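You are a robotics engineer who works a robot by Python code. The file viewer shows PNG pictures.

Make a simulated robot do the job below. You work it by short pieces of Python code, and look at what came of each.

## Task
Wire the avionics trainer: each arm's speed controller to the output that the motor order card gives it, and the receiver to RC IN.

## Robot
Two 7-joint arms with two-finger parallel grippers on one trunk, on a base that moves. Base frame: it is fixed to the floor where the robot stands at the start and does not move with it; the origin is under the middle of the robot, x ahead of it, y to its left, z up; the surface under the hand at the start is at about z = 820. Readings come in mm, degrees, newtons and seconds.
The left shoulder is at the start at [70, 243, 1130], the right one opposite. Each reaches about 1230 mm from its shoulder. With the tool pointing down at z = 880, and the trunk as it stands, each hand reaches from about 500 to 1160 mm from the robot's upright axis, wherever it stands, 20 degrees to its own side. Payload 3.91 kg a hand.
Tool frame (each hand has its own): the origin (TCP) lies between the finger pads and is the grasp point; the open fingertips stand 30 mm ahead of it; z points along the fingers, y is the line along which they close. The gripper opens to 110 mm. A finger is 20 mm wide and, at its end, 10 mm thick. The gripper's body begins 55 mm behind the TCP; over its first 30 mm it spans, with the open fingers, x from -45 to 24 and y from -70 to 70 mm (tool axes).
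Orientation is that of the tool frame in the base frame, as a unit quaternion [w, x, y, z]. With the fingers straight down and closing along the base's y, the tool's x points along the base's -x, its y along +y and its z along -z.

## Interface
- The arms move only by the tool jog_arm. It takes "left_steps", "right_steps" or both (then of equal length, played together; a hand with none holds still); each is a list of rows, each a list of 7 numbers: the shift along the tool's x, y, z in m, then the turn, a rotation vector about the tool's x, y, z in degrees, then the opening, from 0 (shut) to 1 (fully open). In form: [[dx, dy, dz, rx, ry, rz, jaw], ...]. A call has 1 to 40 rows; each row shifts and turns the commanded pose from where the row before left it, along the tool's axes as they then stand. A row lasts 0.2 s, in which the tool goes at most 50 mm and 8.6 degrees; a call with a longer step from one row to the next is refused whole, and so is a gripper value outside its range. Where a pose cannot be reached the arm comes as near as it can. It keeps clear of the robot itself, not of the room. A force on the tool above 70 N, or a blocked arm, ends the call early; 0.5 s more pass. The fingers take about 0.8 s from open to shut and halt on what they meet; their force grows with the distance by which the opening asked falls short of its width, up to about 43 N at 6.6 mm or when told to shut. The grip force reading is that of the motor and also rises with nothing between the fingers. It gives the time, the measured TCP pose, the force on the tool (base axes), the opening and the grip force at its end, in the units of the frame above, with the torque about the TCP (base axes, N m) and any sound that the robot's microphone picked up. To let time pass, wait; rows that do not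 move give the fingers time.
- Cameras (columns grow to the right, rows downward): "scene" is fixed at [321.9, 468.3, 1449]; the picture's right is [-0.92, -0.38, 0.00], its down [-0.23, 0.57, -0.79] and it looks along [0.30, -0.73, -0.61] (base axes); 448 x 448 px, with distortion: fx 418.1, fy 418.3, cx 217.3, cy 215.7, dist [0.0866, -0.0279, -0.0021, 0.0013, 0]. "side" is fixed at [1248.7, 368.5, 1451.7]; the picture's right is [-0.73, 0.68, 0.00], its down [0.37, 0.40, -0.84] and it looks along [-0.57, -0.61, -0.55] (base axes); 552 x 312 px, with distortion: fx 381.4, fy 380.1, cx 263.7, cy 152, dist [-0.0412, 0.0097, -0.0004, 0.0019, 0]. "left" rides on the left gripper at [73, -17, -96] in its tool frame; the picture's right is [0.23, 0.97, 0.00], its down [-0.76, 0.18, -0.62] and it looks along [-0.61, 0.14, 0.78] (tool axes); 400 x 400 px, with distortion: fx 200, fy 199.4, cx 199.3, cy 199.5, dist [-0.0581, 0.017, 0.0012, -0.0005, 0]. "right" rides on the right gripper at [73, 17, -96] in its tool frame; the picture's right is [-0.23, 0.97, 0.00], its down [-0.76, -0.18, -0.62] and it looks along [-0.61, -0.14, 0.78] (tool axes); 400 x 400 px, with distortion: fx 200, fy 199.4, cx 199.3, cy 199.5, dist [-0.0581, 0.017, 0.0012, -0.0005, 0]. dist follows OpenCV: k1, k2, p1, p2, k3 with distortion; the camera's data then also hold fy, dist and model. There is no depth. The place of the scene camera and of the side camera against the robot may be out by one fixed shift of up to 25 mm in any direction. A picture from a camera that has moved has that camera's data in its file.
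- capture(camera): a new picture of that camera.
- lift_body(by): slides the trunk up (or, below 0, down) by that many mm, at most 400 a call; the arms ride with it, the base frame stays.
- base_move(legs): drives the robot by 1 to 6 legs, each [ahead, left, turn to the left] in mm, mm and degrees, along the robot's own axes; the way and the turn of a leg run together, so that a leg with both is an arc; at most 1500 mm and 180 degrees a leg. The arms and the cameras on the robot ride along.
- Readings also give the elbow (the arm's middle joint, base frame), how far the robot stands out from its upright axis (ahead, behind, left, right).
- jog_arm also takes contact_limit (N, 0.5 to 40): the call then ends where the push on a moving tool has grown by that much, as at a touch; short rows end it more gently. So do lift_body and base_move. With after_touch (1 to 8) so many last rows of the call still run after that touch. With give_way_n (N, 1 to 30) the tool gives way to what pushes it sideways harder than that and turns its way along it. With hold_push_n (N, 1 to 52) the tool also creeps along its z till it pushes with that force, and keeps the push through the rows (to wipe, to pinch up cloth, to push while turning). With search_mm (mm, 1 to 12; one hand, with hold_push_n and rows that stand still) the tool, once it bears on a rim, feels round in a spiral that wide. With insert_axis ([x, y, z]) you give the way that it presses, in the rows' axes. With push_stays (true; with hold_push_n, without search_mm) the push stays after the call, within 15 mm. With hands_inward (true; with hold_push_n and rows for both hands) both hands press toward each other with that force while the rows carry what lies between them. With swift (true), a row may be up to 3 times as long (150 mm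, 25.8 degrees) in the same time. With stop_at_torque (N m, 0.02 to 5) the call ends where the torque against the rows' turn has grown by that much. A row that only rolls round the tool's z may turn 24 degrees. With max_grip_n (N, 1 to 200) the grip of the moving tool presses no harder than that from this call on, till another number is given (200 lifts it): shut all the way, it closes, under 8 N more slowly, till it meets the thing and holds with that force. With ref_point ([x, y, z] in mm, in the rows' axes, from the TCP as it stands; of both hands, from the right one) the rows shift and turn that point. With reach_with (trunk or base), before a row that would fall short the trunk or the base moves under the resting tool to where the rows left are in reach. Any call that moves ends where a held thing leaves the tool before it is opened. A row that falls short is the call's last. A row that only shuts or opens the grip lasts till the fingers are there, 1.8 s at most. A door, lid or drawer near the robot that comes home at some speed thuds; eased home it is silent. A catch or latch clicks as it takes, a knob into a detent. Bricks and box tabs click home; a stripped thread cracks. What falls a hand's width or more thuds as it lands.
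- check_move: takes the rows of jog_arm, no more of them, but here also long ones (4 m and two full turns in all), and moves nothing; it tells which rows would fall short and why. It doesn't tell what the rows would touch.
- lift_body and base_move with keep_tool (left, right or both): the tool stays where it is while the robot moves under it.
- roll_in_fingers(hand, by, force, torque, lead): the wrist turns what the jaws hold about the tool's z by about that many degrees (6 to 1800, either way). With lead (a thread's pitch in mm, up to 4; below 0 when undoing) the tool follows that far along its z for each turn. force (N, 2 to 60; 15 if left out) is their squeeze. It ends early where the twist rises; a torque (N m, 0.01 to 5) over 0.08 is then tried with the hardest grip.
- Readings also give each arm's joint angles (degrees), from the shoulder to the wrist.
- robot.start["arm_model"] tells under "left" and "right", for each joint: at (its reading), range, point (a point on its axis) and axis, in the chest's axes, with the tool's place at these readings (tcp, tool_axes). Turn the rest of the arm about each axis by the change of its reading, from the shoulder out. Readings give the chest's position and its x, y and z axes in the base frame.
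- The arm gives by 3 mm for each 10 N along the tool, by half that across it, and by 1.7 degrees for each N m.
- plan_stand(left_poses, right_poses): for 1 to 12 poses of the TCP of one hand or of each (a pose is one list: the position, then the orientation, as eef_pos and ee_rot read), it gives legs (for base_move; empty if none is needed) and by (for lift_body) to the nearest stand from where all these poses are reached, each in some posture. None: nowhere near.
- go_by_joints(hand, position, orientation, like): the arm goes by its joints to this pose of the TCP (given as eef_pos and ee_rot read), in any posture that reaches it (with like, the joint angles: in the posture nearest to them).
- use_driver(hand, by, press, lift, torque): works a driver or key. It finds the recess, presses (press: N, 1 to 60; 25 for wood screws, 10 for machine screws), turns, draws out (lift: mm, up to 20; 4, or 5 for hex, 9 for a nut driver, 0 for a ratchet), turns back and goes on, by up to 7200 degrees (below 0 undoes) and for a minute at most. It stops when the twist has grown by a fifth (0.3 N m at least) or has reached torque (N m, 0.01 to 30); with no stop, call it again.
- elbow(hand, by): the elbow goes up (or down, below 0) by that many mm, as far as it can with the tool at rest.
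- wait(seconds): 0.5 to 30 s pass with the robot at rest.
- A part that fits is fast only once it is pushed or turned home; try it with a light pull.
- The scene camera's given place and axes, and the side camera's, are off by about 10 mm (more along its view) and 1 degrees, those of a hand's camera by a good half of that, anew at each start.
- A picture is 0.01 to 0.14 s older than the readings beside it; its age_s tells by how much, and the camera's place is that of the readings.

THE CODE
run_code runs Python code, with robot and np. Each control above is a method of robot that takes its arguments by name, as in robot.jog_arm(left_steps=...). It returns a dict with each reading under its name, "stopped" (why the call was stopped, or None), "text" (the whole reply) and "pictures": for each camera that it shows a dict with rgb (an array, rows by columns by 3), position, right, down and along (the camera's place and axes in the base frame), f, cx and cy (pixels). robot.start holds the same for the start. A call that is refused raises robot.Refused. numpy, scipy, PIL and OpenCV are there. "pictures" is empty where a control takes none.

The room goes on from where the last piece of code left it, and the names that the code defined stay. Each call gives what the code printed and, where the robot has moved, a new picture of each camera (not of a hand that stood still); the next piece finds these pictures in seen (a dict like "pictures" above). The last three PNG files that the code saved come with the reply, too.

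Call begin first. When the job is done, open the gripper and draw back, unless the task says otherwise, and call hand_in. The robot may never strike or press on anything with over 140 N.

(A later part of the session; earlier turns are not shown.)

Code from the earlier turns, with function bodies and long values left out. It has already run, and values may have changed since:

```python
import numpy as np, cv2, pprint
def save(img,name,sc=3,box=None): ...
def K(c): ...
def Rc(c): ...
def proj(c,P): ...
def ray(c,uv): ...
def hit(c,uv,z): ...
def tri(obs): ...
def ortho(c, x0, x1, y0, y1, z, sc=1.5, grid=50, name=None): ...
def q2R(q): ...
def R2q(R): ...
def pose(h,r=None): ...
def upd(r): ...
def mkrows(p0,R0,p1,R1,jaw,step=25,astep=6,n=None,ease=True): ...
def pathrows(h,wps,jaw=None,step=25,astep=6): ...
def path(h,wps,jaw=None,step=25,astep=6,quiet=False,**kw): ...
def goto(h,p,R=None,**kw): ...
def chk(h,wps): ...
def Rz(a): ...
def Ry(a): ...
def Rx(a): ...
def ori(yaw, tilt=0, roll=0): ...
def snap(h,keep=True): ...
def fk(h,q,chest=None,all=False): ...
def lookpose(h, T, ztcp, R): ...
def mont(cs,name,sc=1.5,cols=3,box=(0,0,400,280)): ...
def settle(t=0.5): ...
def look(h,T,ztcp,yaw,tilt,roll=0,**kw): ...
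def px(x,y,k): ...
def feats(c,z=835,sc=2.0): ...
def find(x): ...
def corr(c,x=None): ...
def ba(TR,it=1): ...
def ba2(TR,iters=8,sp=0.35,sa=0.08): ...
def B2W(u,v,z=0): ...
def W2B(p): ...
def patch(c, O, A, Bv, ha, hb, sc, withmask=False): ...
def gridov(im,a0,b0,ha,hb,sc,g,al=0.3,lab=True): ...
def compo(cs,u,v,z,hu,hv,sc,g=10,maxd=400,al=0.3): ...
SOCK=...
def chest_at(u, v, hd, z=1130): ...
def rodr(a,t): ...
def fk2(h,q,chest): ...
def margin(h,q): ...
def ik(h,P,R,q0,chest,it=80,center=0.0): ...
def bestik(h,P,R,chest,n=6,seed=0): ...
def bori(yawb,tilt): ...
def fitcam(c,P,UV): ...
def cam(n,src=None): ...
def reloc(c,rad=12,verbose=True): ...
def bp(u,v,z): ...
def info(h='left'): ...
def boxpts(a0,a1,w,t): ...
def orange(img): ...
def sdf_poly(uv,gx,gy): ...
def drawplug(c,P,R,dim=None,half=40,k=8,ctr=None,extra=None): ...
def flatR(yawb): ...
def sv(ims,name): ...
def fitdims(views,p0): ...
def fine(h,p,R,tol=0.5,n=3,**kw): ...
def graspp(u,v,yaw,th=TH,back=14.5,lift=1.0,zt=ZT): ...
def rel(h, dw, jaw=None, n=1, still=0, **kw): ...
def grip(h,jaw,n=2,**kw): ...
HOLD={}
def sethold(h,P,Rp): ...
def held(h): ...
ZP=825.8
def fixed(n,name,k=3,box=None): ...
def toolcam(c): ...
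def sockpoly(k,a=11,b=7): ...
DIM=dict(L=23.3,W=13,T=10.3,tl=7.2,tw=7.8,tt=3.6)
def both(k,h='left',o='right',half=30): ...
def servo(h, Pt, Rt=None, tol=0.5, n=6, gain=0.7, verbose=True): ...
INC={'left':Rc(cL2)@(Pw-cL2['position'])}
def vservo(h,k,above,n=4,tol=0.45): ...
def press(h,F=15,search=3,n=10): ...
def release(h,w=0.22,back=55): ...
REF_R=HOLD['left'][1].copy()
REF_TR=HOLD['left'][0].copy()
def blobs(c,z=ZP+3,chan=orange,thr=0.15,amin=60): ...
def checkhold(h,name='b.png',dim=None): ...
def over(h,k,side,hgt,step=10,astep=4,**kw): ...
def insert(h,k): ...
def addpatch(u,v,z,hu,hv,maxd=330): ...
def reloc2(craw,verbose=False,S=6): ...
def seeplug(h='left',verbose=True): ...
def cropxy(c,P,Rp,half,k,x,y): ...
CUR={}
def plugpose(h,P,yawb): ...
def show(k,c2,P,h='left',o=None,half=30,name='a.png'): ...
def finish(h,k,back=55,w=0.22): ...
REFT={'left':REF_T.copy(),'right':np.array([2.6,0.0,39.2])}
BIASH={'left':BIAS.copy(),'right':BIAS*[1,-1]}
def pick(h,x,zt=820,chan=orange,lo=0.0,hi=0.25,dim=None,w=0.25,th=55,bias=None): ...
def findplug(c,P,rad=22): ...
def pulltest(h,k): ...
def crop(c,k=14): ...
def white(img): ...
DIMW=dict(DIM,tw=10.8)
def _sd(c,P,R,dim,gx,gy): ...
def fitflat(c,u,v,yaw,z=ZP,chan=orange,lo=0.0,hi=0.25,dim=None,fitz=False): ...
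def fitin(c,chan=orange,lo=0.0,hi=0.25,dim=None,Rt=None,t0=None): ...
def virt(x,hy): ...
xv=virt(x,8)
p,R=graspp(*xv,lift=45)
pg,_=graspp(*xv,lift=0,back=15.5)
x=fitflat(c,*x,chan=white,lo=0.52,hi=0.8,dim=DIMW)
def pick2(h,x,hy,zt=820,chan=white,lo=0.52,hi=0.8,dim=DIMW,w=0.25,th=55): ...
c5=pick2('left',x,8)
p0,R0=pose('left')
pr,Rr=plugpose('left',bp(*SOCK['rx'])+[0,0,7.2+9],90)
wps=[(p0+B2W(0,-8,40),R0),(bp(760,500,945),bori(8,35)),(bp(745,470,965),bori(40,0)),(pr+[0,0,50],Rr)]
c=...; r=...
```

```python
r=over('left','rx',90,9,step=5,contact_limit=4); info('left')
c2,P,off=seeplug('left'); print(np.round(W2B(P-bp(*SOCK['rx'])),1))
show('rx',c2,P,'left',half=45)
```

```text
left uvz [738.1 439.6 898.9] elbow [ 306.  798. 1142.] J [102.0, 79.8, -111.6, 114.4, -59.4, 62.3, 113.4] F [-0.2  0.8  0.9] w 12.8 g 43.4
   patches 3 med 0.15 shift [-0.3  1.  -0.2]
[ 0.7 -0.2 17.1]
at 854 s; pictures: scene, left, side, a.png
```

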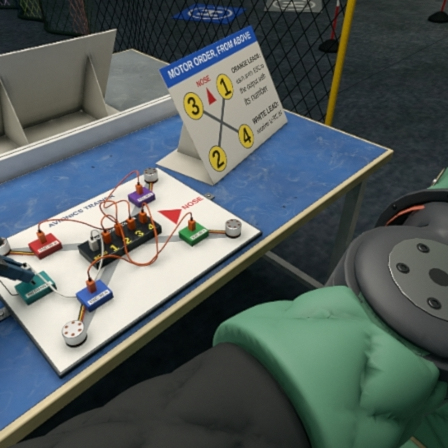

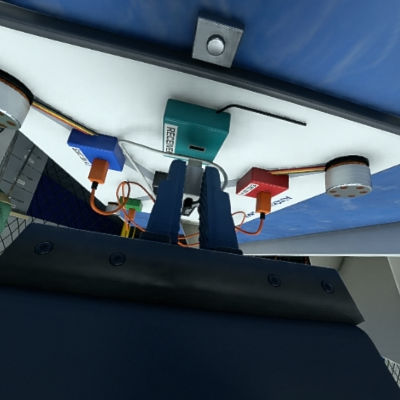

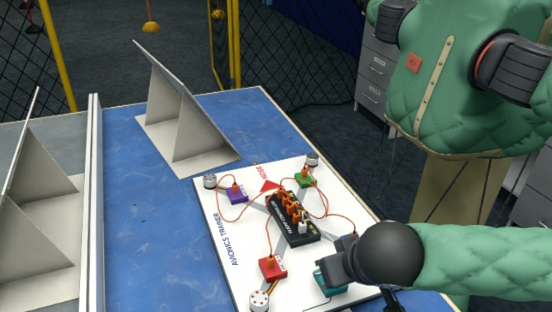

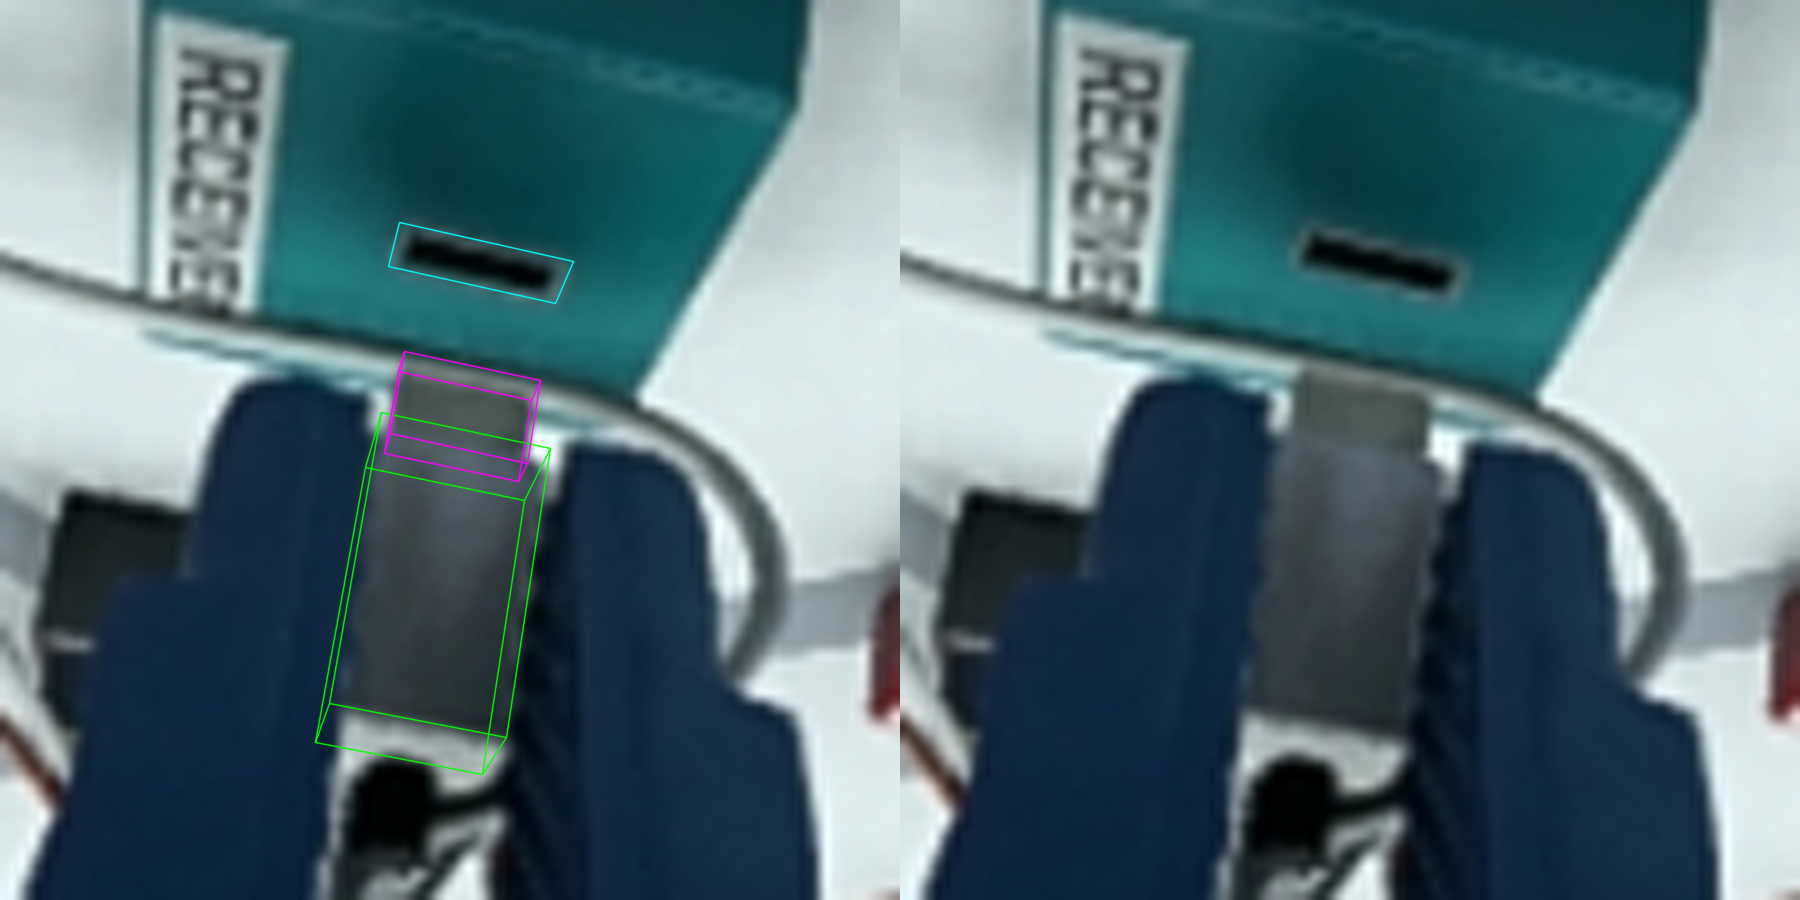

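```python
c2,P=vservo('left','rx',2.5,n=3,tol=0.7)
show('rx',c2,P,'left',half=40)
```

```text
patches 3 med 0.15 shift [-0.3  1.  -0.2]
  seen off [ 0.7 -0.2  7.4] read off [ 1.  -1.4  6.5]
   patches 2 med 0.17 shift [-0.2  1.3 -0.5]
  seen off [ 0.1 -0.8 -0.5] read off [ 0.1 -1.1 -0.9]
   patches 2 med 0.23 shift [-0.2  2.  -1.2]
  seen off [-0.5  0.4 -0.8] read off [-0.6  0.4 -2.1]
at 856 s; pictures: scene, left, side, a.png
```

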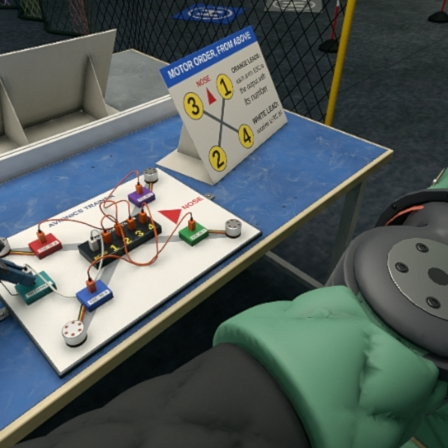

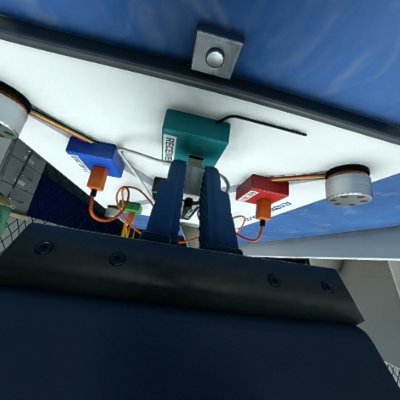

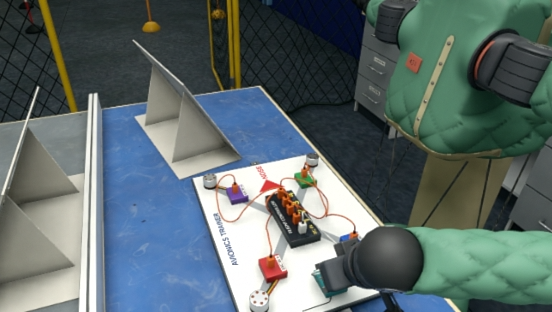

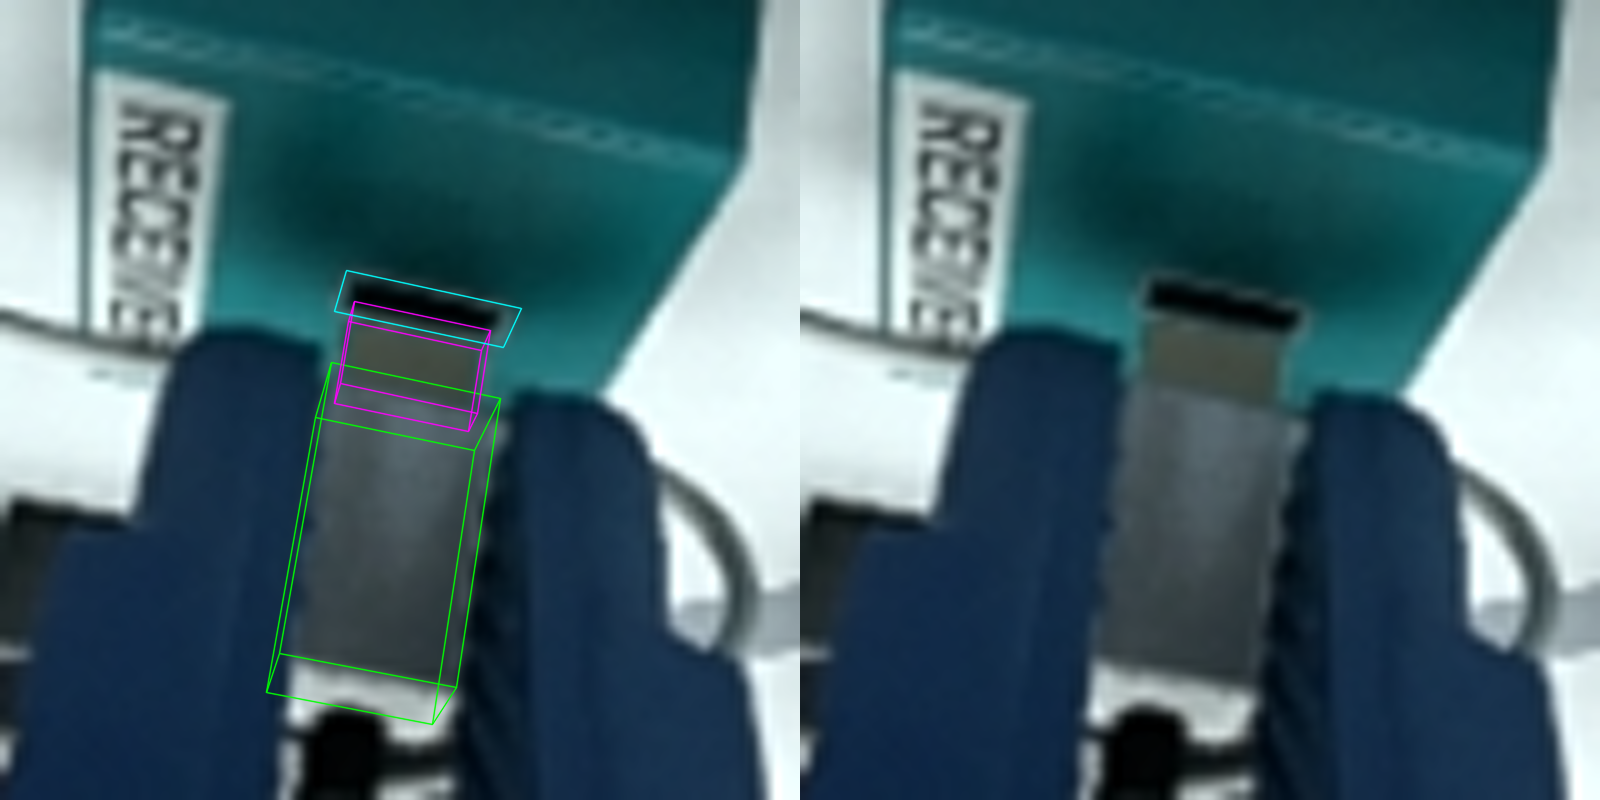

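```python
rel('left',(0.6,0,0),still=2)
ok,d=insert('left','rx'); print(ok,d); info('left')
```

```text
STOPPED: stopped in row 10 (left hand): it sank and bears again, or is held from two sides; the commanded pose is now the measured one
heard: snap
the left tool went since the first touch: [0.3, 0.0, -4.8]
reloc2: none
plug over socket [ 1.1 -1.6 -1. ]
True [ 1.12814026 -1.58057339 -1.01892707]
left uvz [737.2 441.7 879.7] elbow [ 311.  798. 1139.] J [99.9, 79.6, -111.6, 113.8, -58.9, 60.7, 111.8] F [-1.6 -1.2  1.5] w 12.8 g 42.4
at 859 s; pictures: scene, left, side, a.png
```

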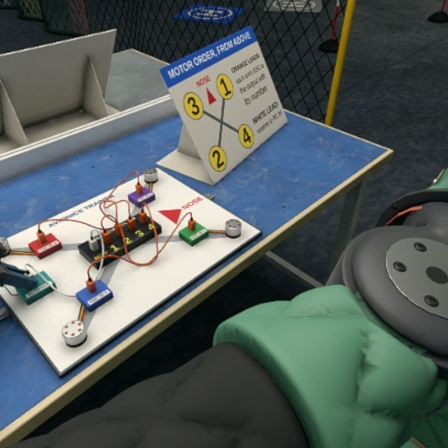

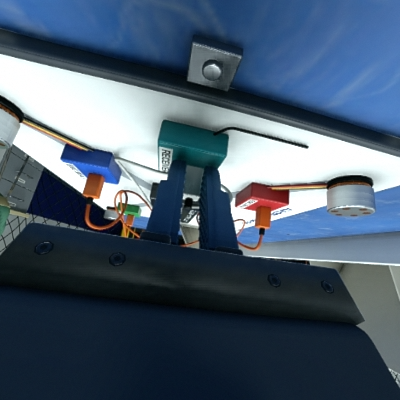

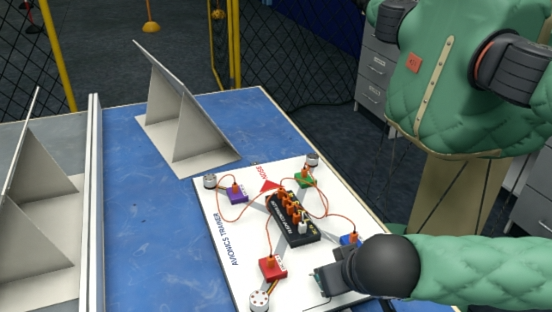

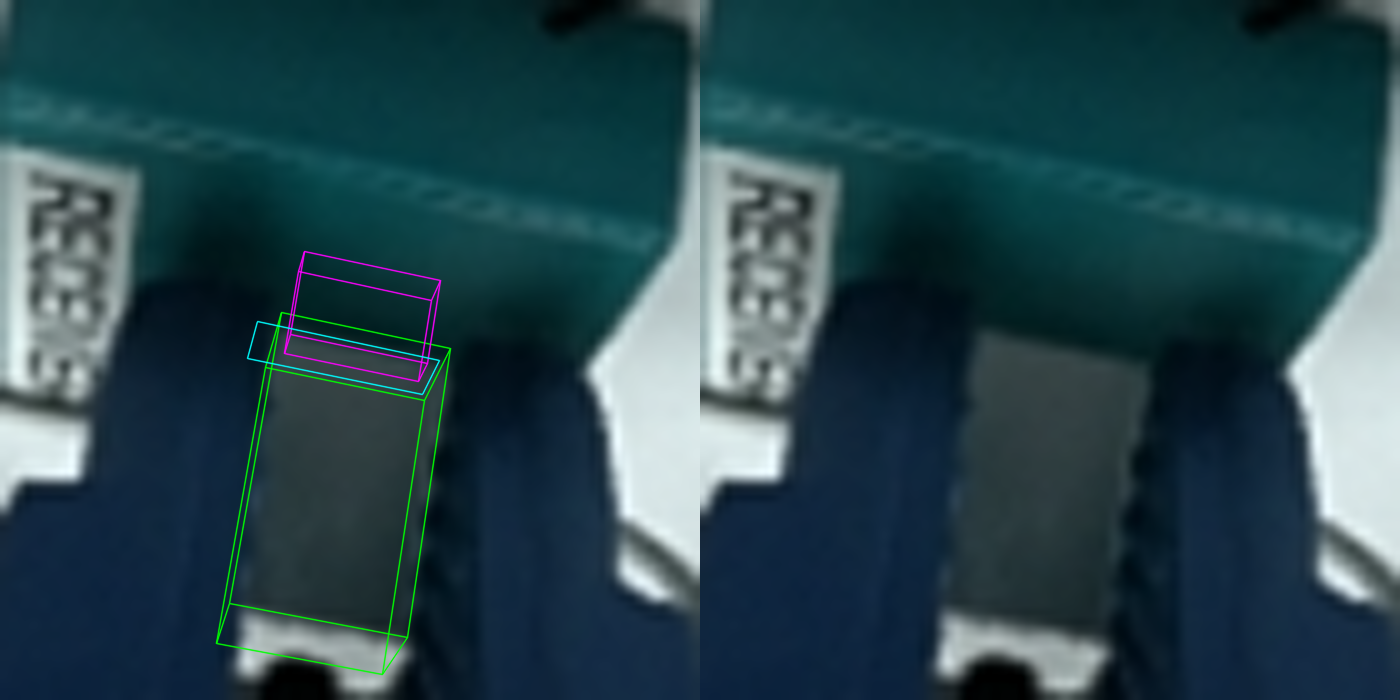

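```python
finish('left','rx',back=55,w=0.19)
c=corr(snap('left',False)); save(c['rgb'],'a.png',2,None)
c2,off=reloc2(snap('left',False),True)
Rup=held('left')[1]
sv(drawplug(c2,bp(*SOCK['rx']),Rup,DIMW,half=35,k=10),'b.png')
```

```text
pull Fz [1.31, -2.11] plug over socket [ 0.4 -1.5 -1.1]
force before release [-2.9  0.8  9.6]
left uvz [739.3 469.3 916. ] elbow [ 290.  804. 1136.] J [101.3, 81.7, -108.7, 112.5, -57.4, 66.0, 111.0] F [-0.3  1.  -0.2] w 20.6 g 0.0
   patches 2 med 0.21 shift [-0.2  1.6 -0.4]
at 867 s; pictures: scene, left, side, a.png, b.png
```

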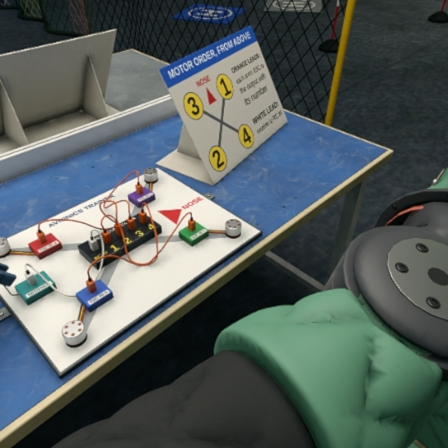

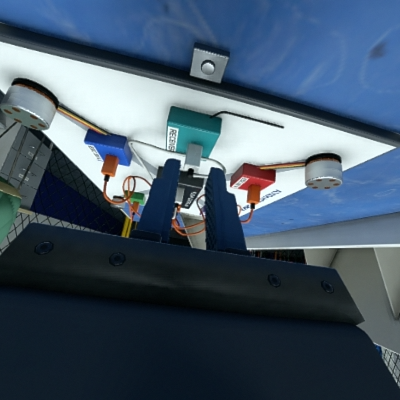

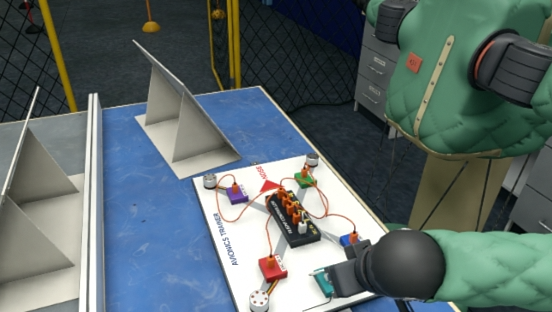

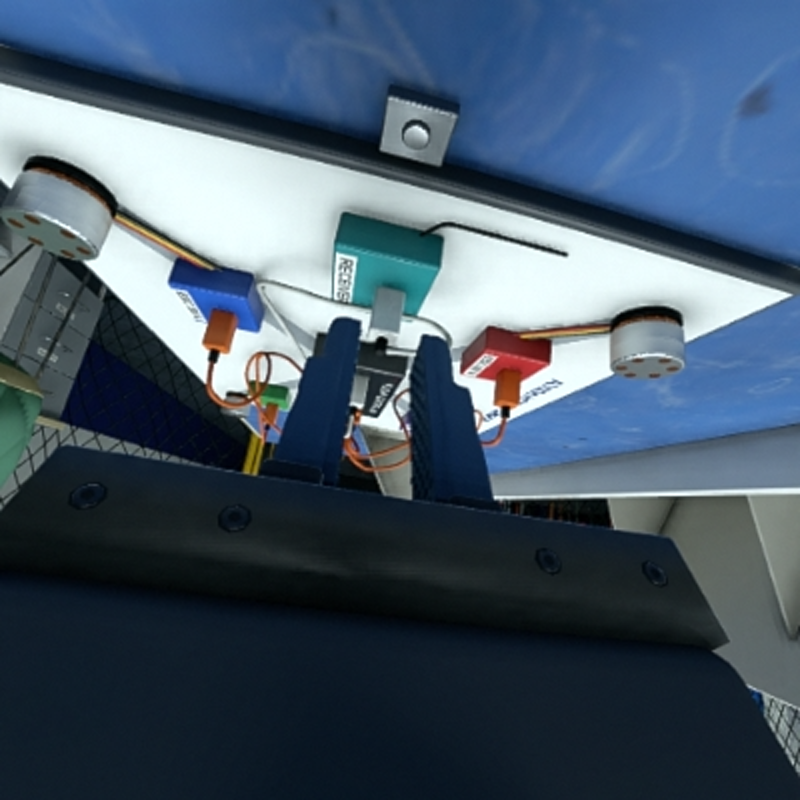

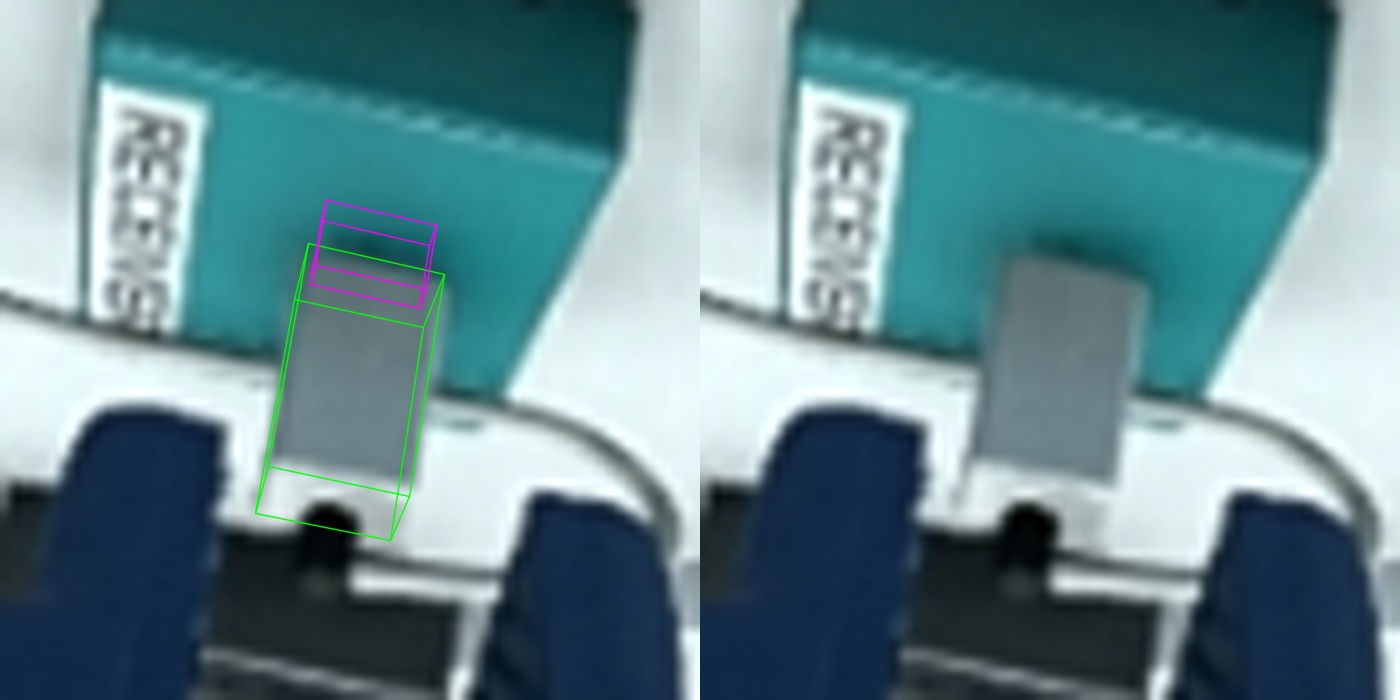

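```python
p0,R0=pose('left')
wps=[(p0+B2W(0,40,70),R0),(bp(720,430,1050),bori(45,0)),(bp(650,250,1020),bori(0,38))]
r=chk('left',wps)
if 'every row' in r['text']:
    r=path('left',wps,step=18,astep=6,jaw=1.0); settle(1.0); info('left')
    c=corr(snap('left',False)); save(c['rgb'],'a.png',4,(0,20,400,270))
    fixed('scene','b.png',5,(0,150,270,380))
```

```text
left hand would fall short: row 10 (row 10: joint 4 at its end (1 is at the shoulder); short by 42.0 mm and 12.0 degrees; the last pose is in reach with the trunk moved by -150.0 mm; with reach_with the robot looks for a place from which the rows are in reach)
at 867 s; pictures: scene, side
```

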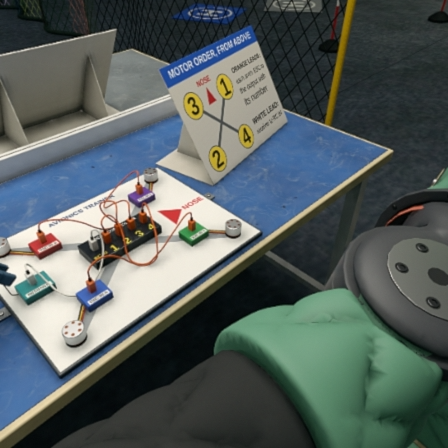

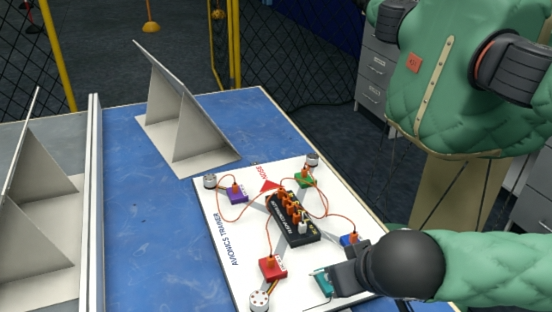

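```python
p0,R0=pose('left')
wps=[(p0+B2W(0,40,70),R0),(bp(730,430,1050),bori(45,0)),(bp(725,260,1000),bori(0,15))]
r=chk('left',wps)
if 'every row' in r['text']:
    r=path('left',wps[:1],step=15); r=path('left',wps[1:],step=18,astep=6,jaw=1.0); settle(1.0); info('left')
    c=corr(snap('left',False)); save(c['rgb'],'a.png',4,(0,20,400,270))
    fixed('scene','b.png',5,(0,150,270,380))
```

```text
every row is in reach
left at [877.3 180.8 986.3] err [-2.2  0.9  0.3] aerr [-0.1  0.1 -0.1] F [-0.3, 0.5, -0.6] w 20.6 J [104.2, 84.0, -103.9, 110.0, -54.9, 74.8, 111.1]
left at [769.1 -44.8 999.5] err [ 0.1 -0.9 -0.5] aerr [-0.   0.   0.2] F [0.1, -0.2, 0.1] w 109.9 J [109.0, 59.2, -104.2, 131.3, -95.8, 80.5, 72.6]
left uvz [725.5 259.1 999.7] elbow [ 472.  720. 1222.] J [109.0, 59.2, -104.2, 131.3, -95.8, 80.4, 72.7] F [-0.4 -0.4  0.3] w 109.9 g 0.1
at 875 s; pictures: scene, left, side, a.png, b.png
```

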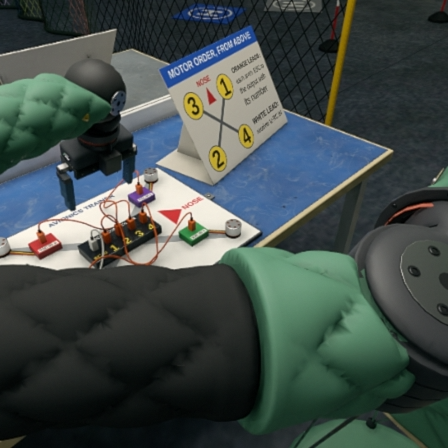

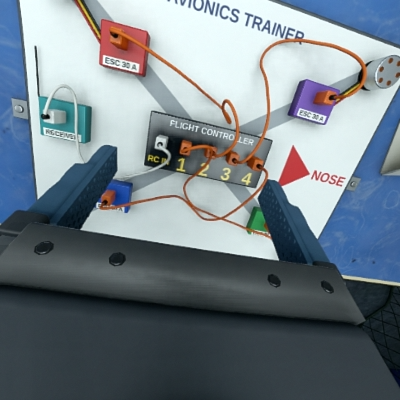

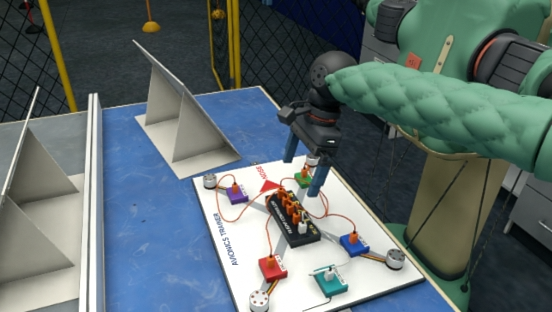

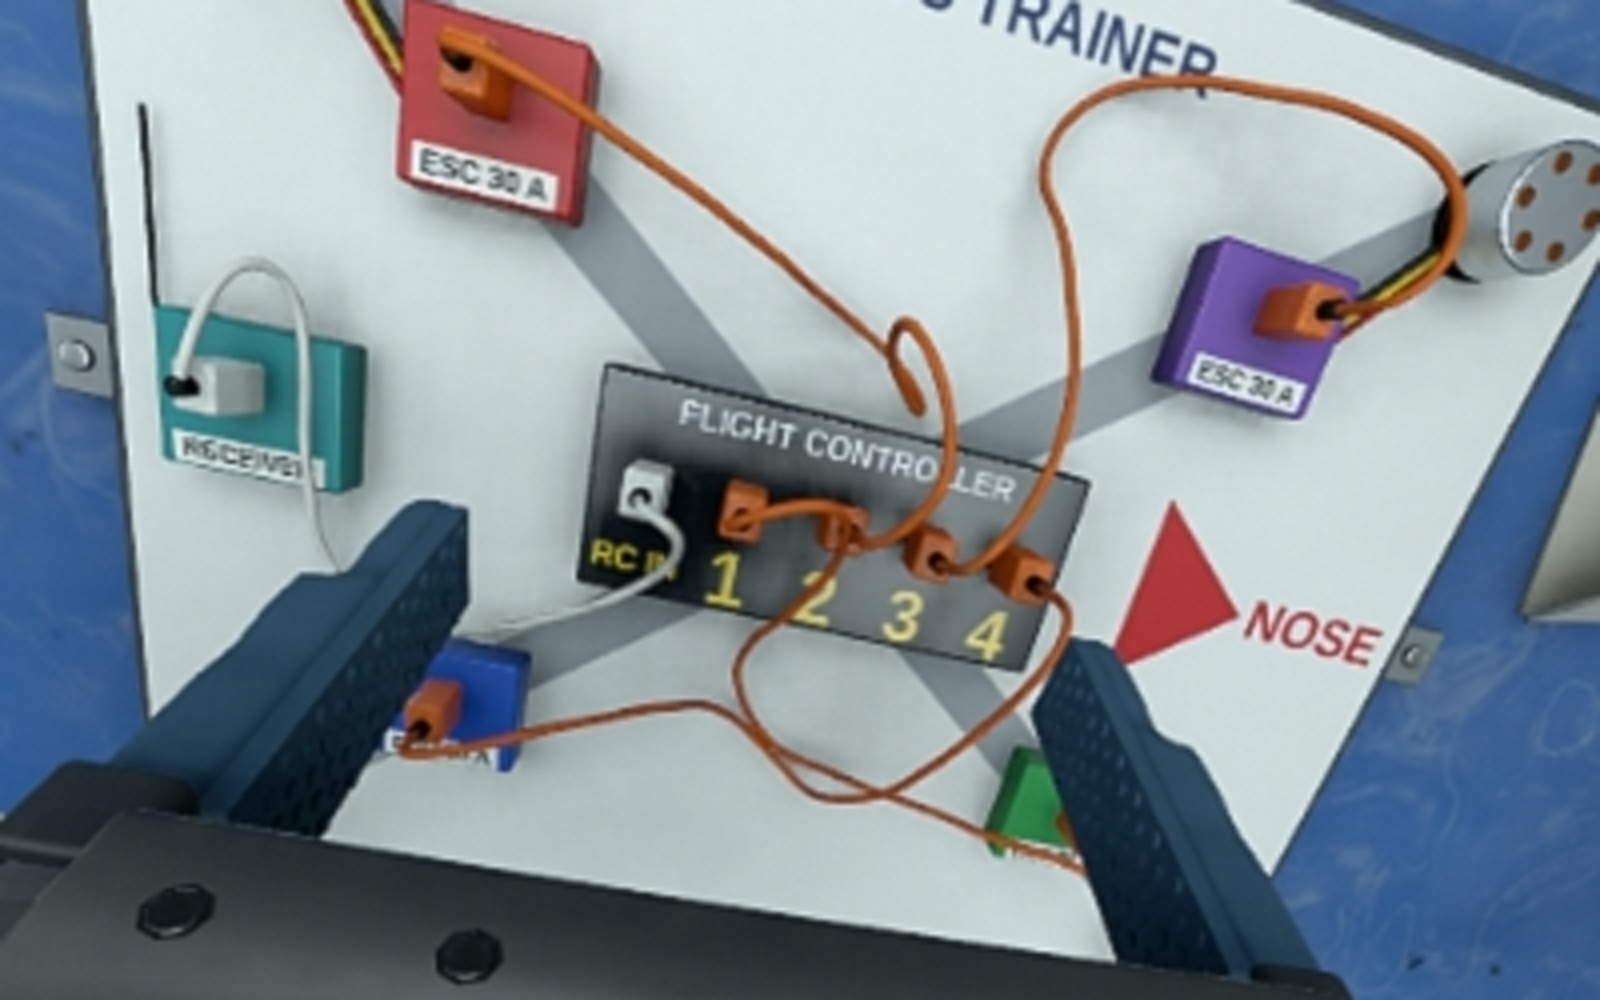

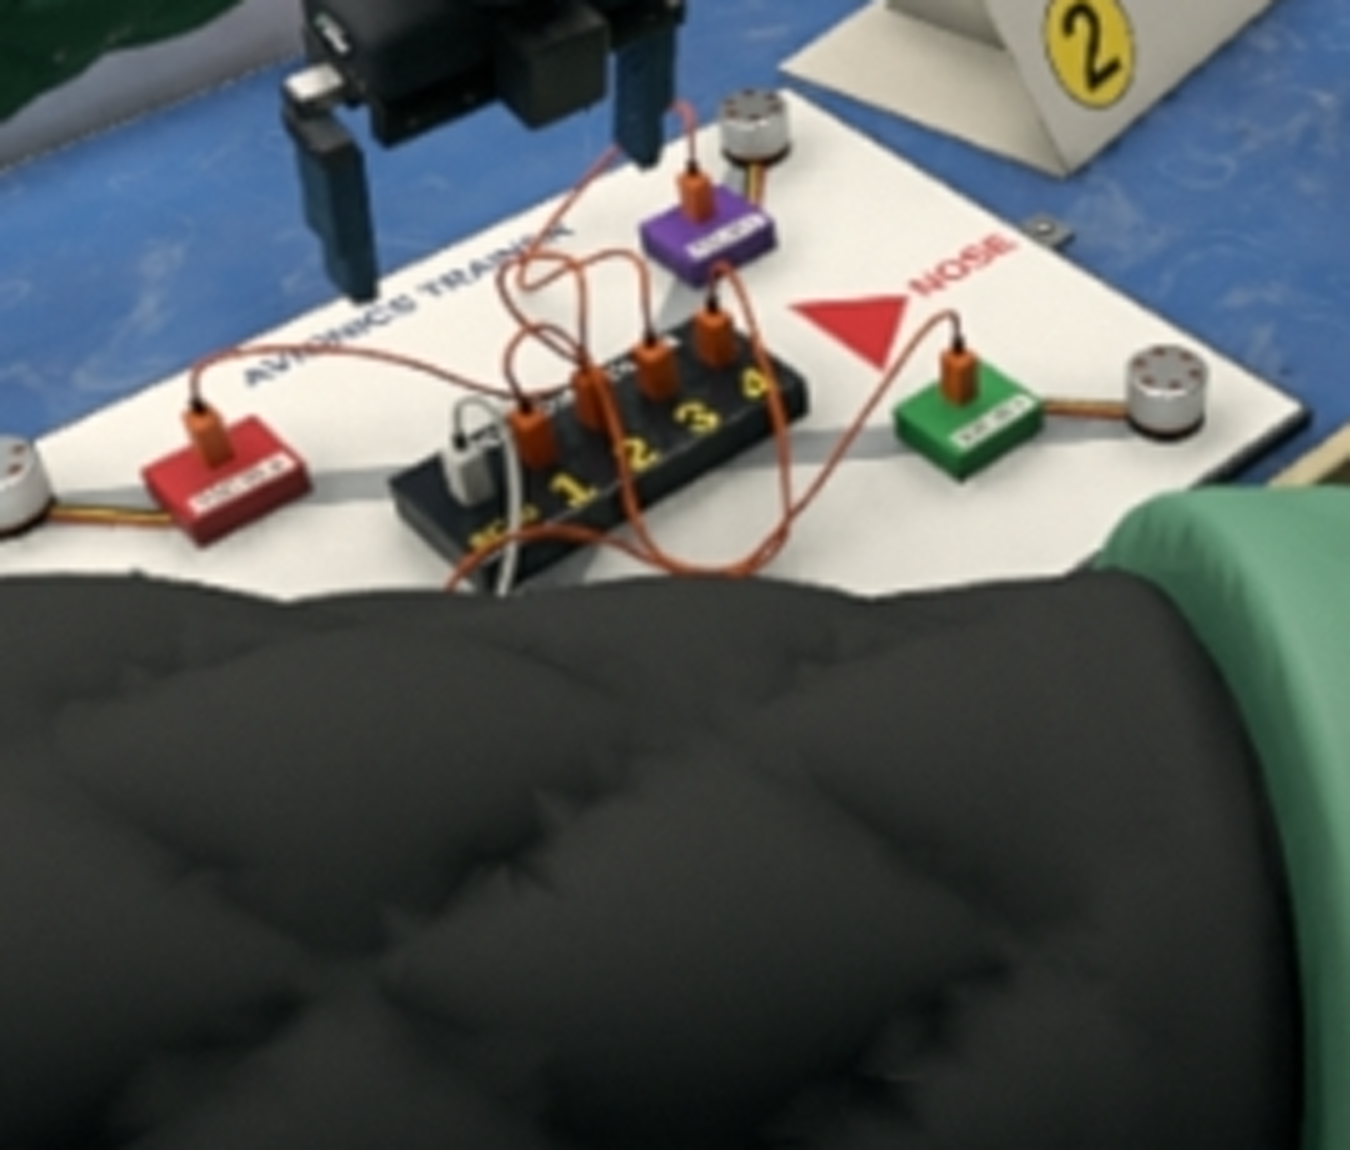

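```python
wps=[(bp(800,245,1010),bori(0,-15)),(bp(825,245,960),bori(0,-32))]
r=chk('left',wps)
if 'every row' in r['text']:
    r=path('left',wps,step=12,astep=6); settle(1.0); info('left')
    craw=snap('left',False); c2,off=reloc2(craw,True); save(craw['rgb'],'a.png',4,(0,20,400,260))
    Rp=np.stack([np.array([0,0,-1.]),B2W(1,0,0),np.cross([0,0,-1.],B2W(1,0,0))],1)
    rows=[]
    for k in('rc','1','2','3','4'):
        a,b=drawplug(c2,bp(*SOCK[k]),Rp,DIMW if k=='rc' else DIM,half=20,k=8); rows.append(np.vstack([a,b]))
    save(np.hstack(rows),'b.png',1,None)
```

```text
every row is in reach
left at [854.9 -97.  960.7] err [-0.2 -0.2  0.7] aerr [-0.1 -0.1 -0. ] F [-0.5, 0.2, 0.2] w 109.9 J [100.8, 43.4, -105.4, 97.5, -58.1, 100.4, 53.0]
left uvz [825.2 244.6 960.7] elbow [ 590.  617. 1202.] J [100.8, 43.4, -105.4, 97.5, -58.2, 100.4, 53.0] F [-0.5 -0.2  0.1] w 109.9 g 0.1
   patches 5 med 0.09 shift [ 0.3 -0.4 -0.9]
at 879 s; pictures: scene, left, side, a.png, b.png
```

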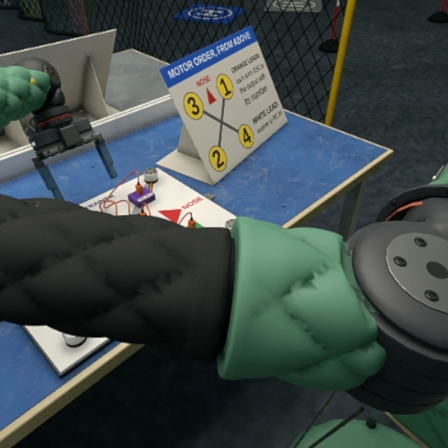

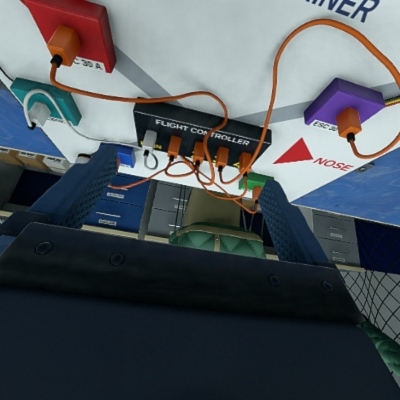

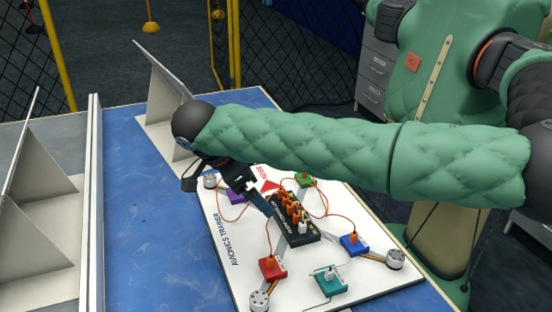

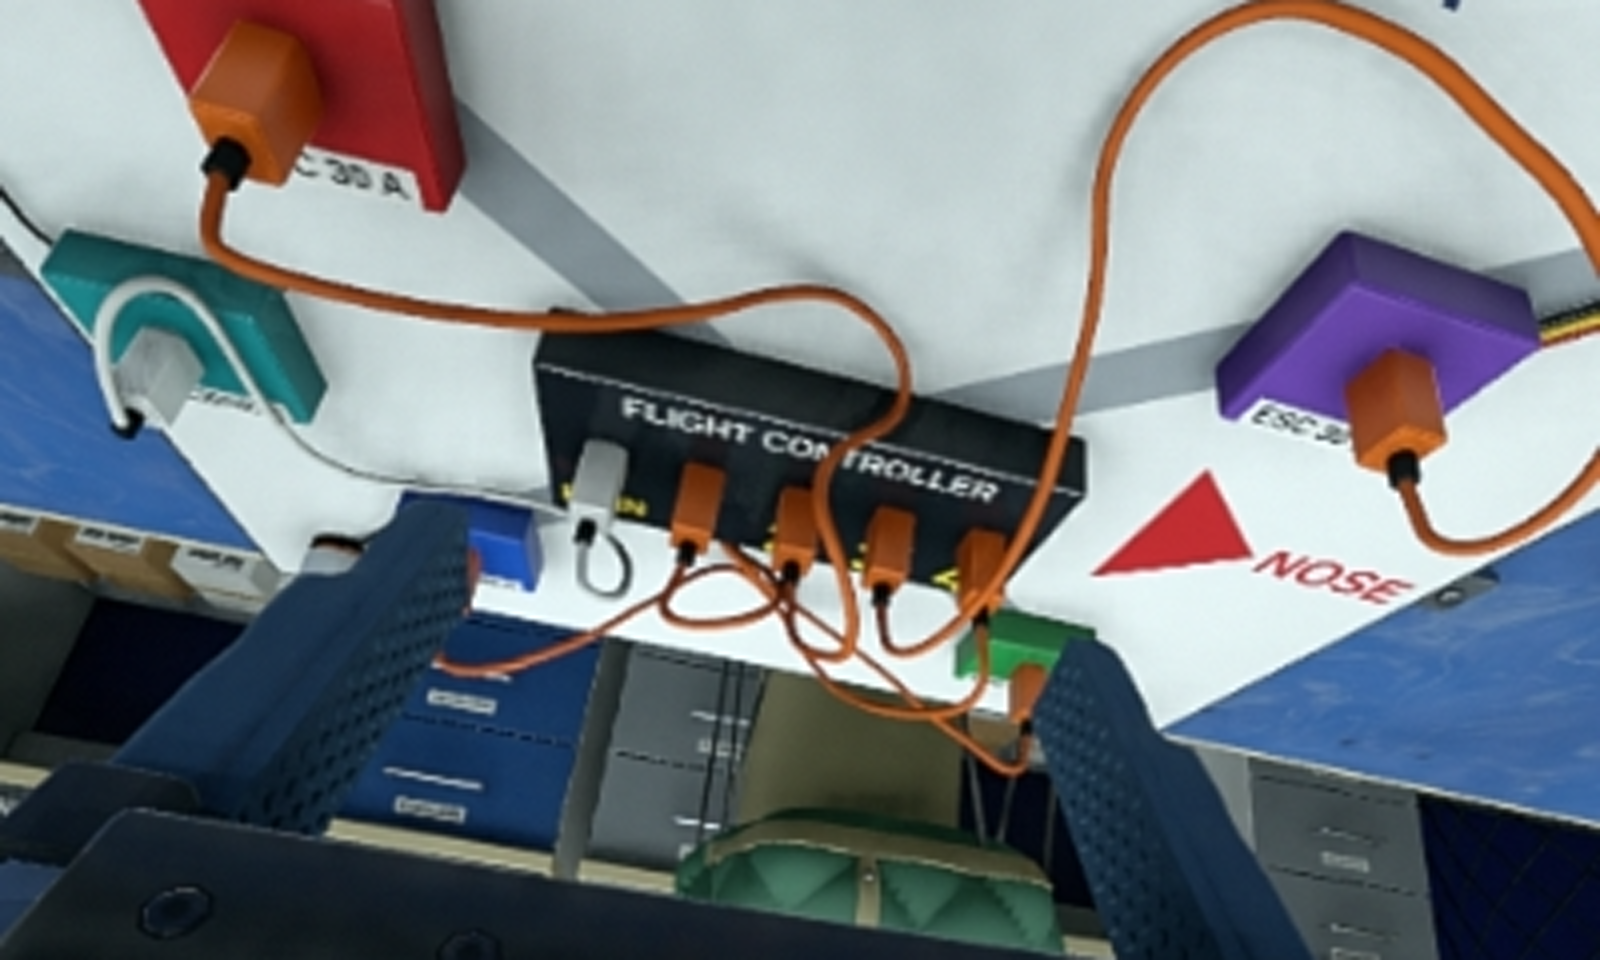

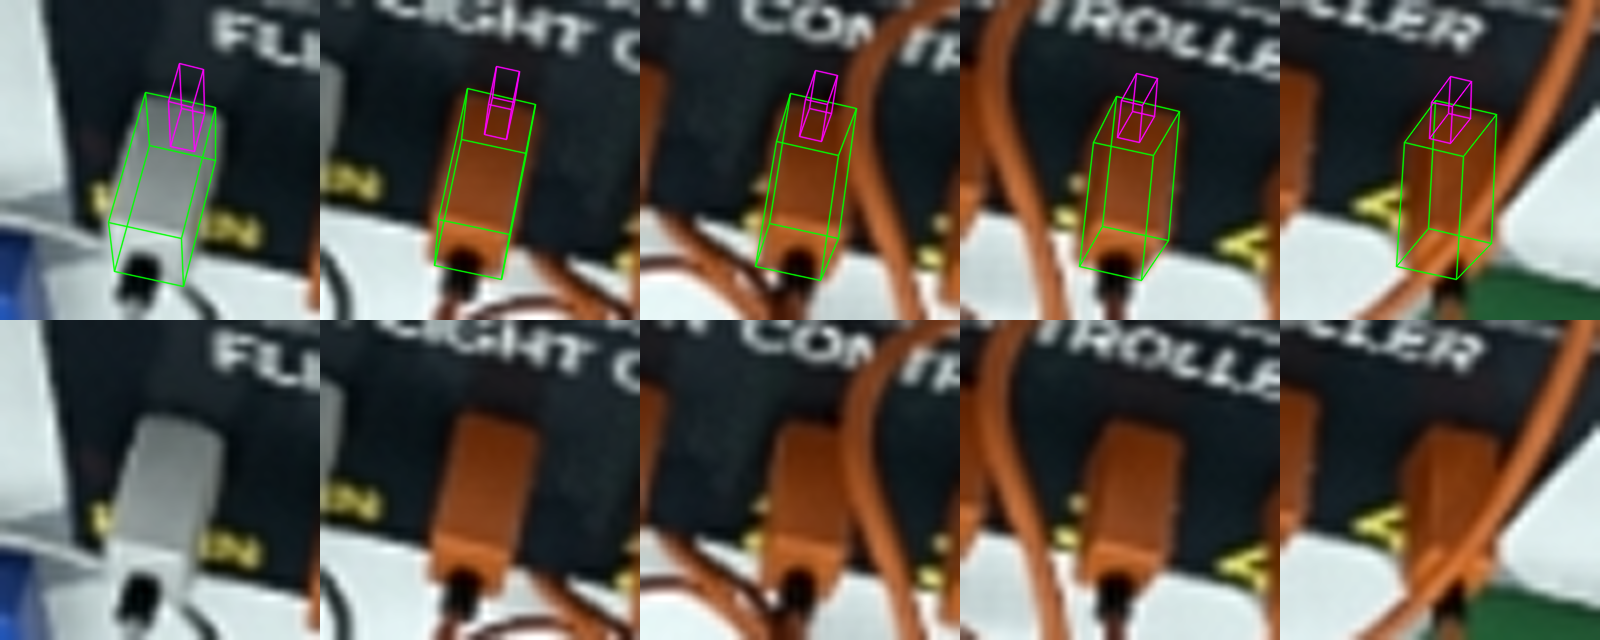

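```python
rows=[]
for k in('red','purple'):
    a,b=drawplug(c2,bp(*SOCK[k]),Rp,DIM,half=28,k=7); rows.append(np.vstack([a,b]))
wps=[(bp(800,245,1000),bori(0,-25)),(bp(700,240,985),bori(0,-15))]
r=chk('left',wps)
if 'every row' in r['text']:
    r=path('left',wps,step=12,astep=6,jaw=0.3); settle(1.0); info('left')
    craw=snap('left',False); c3,off=reloc2(craw,True); save(craw['rgb'],'a.png',4,(0,20,400,260))
    for k in('blue','green'):
        a,b=drawplug(c3,bp(*SOCK[k]),Rp,DIM,half=28,k=7); rows.append(np.vstack([a,b]))
    save(np.hstack(rows),'b.png',1,None)
```

```text
every row is in reach
left at [738.6 -52.7 983.7] err [ 0.5 -0.1 -1.3] aerr [0.4 0.1 0. ] F [-0.6, -0.3, -0.7] w 33.1 J [106.4, 53.4, -104.2, 122.0, -68.7, 90.2, 66.5]
left uvz [700.6 239.9 983.6] elbow [ 516.  686. 1217.] J [106.4, 53.4, -104.2, 122.0, -68.7, 90.2, 66.5] F [-0.1 -0.  -0.1] w 33.1 g 0.1
   patches 7 med 0.09 shift [ 0.8  0.1 -0.6]
at 883 s; pictures: scene, left, side, a.png, b.png
```

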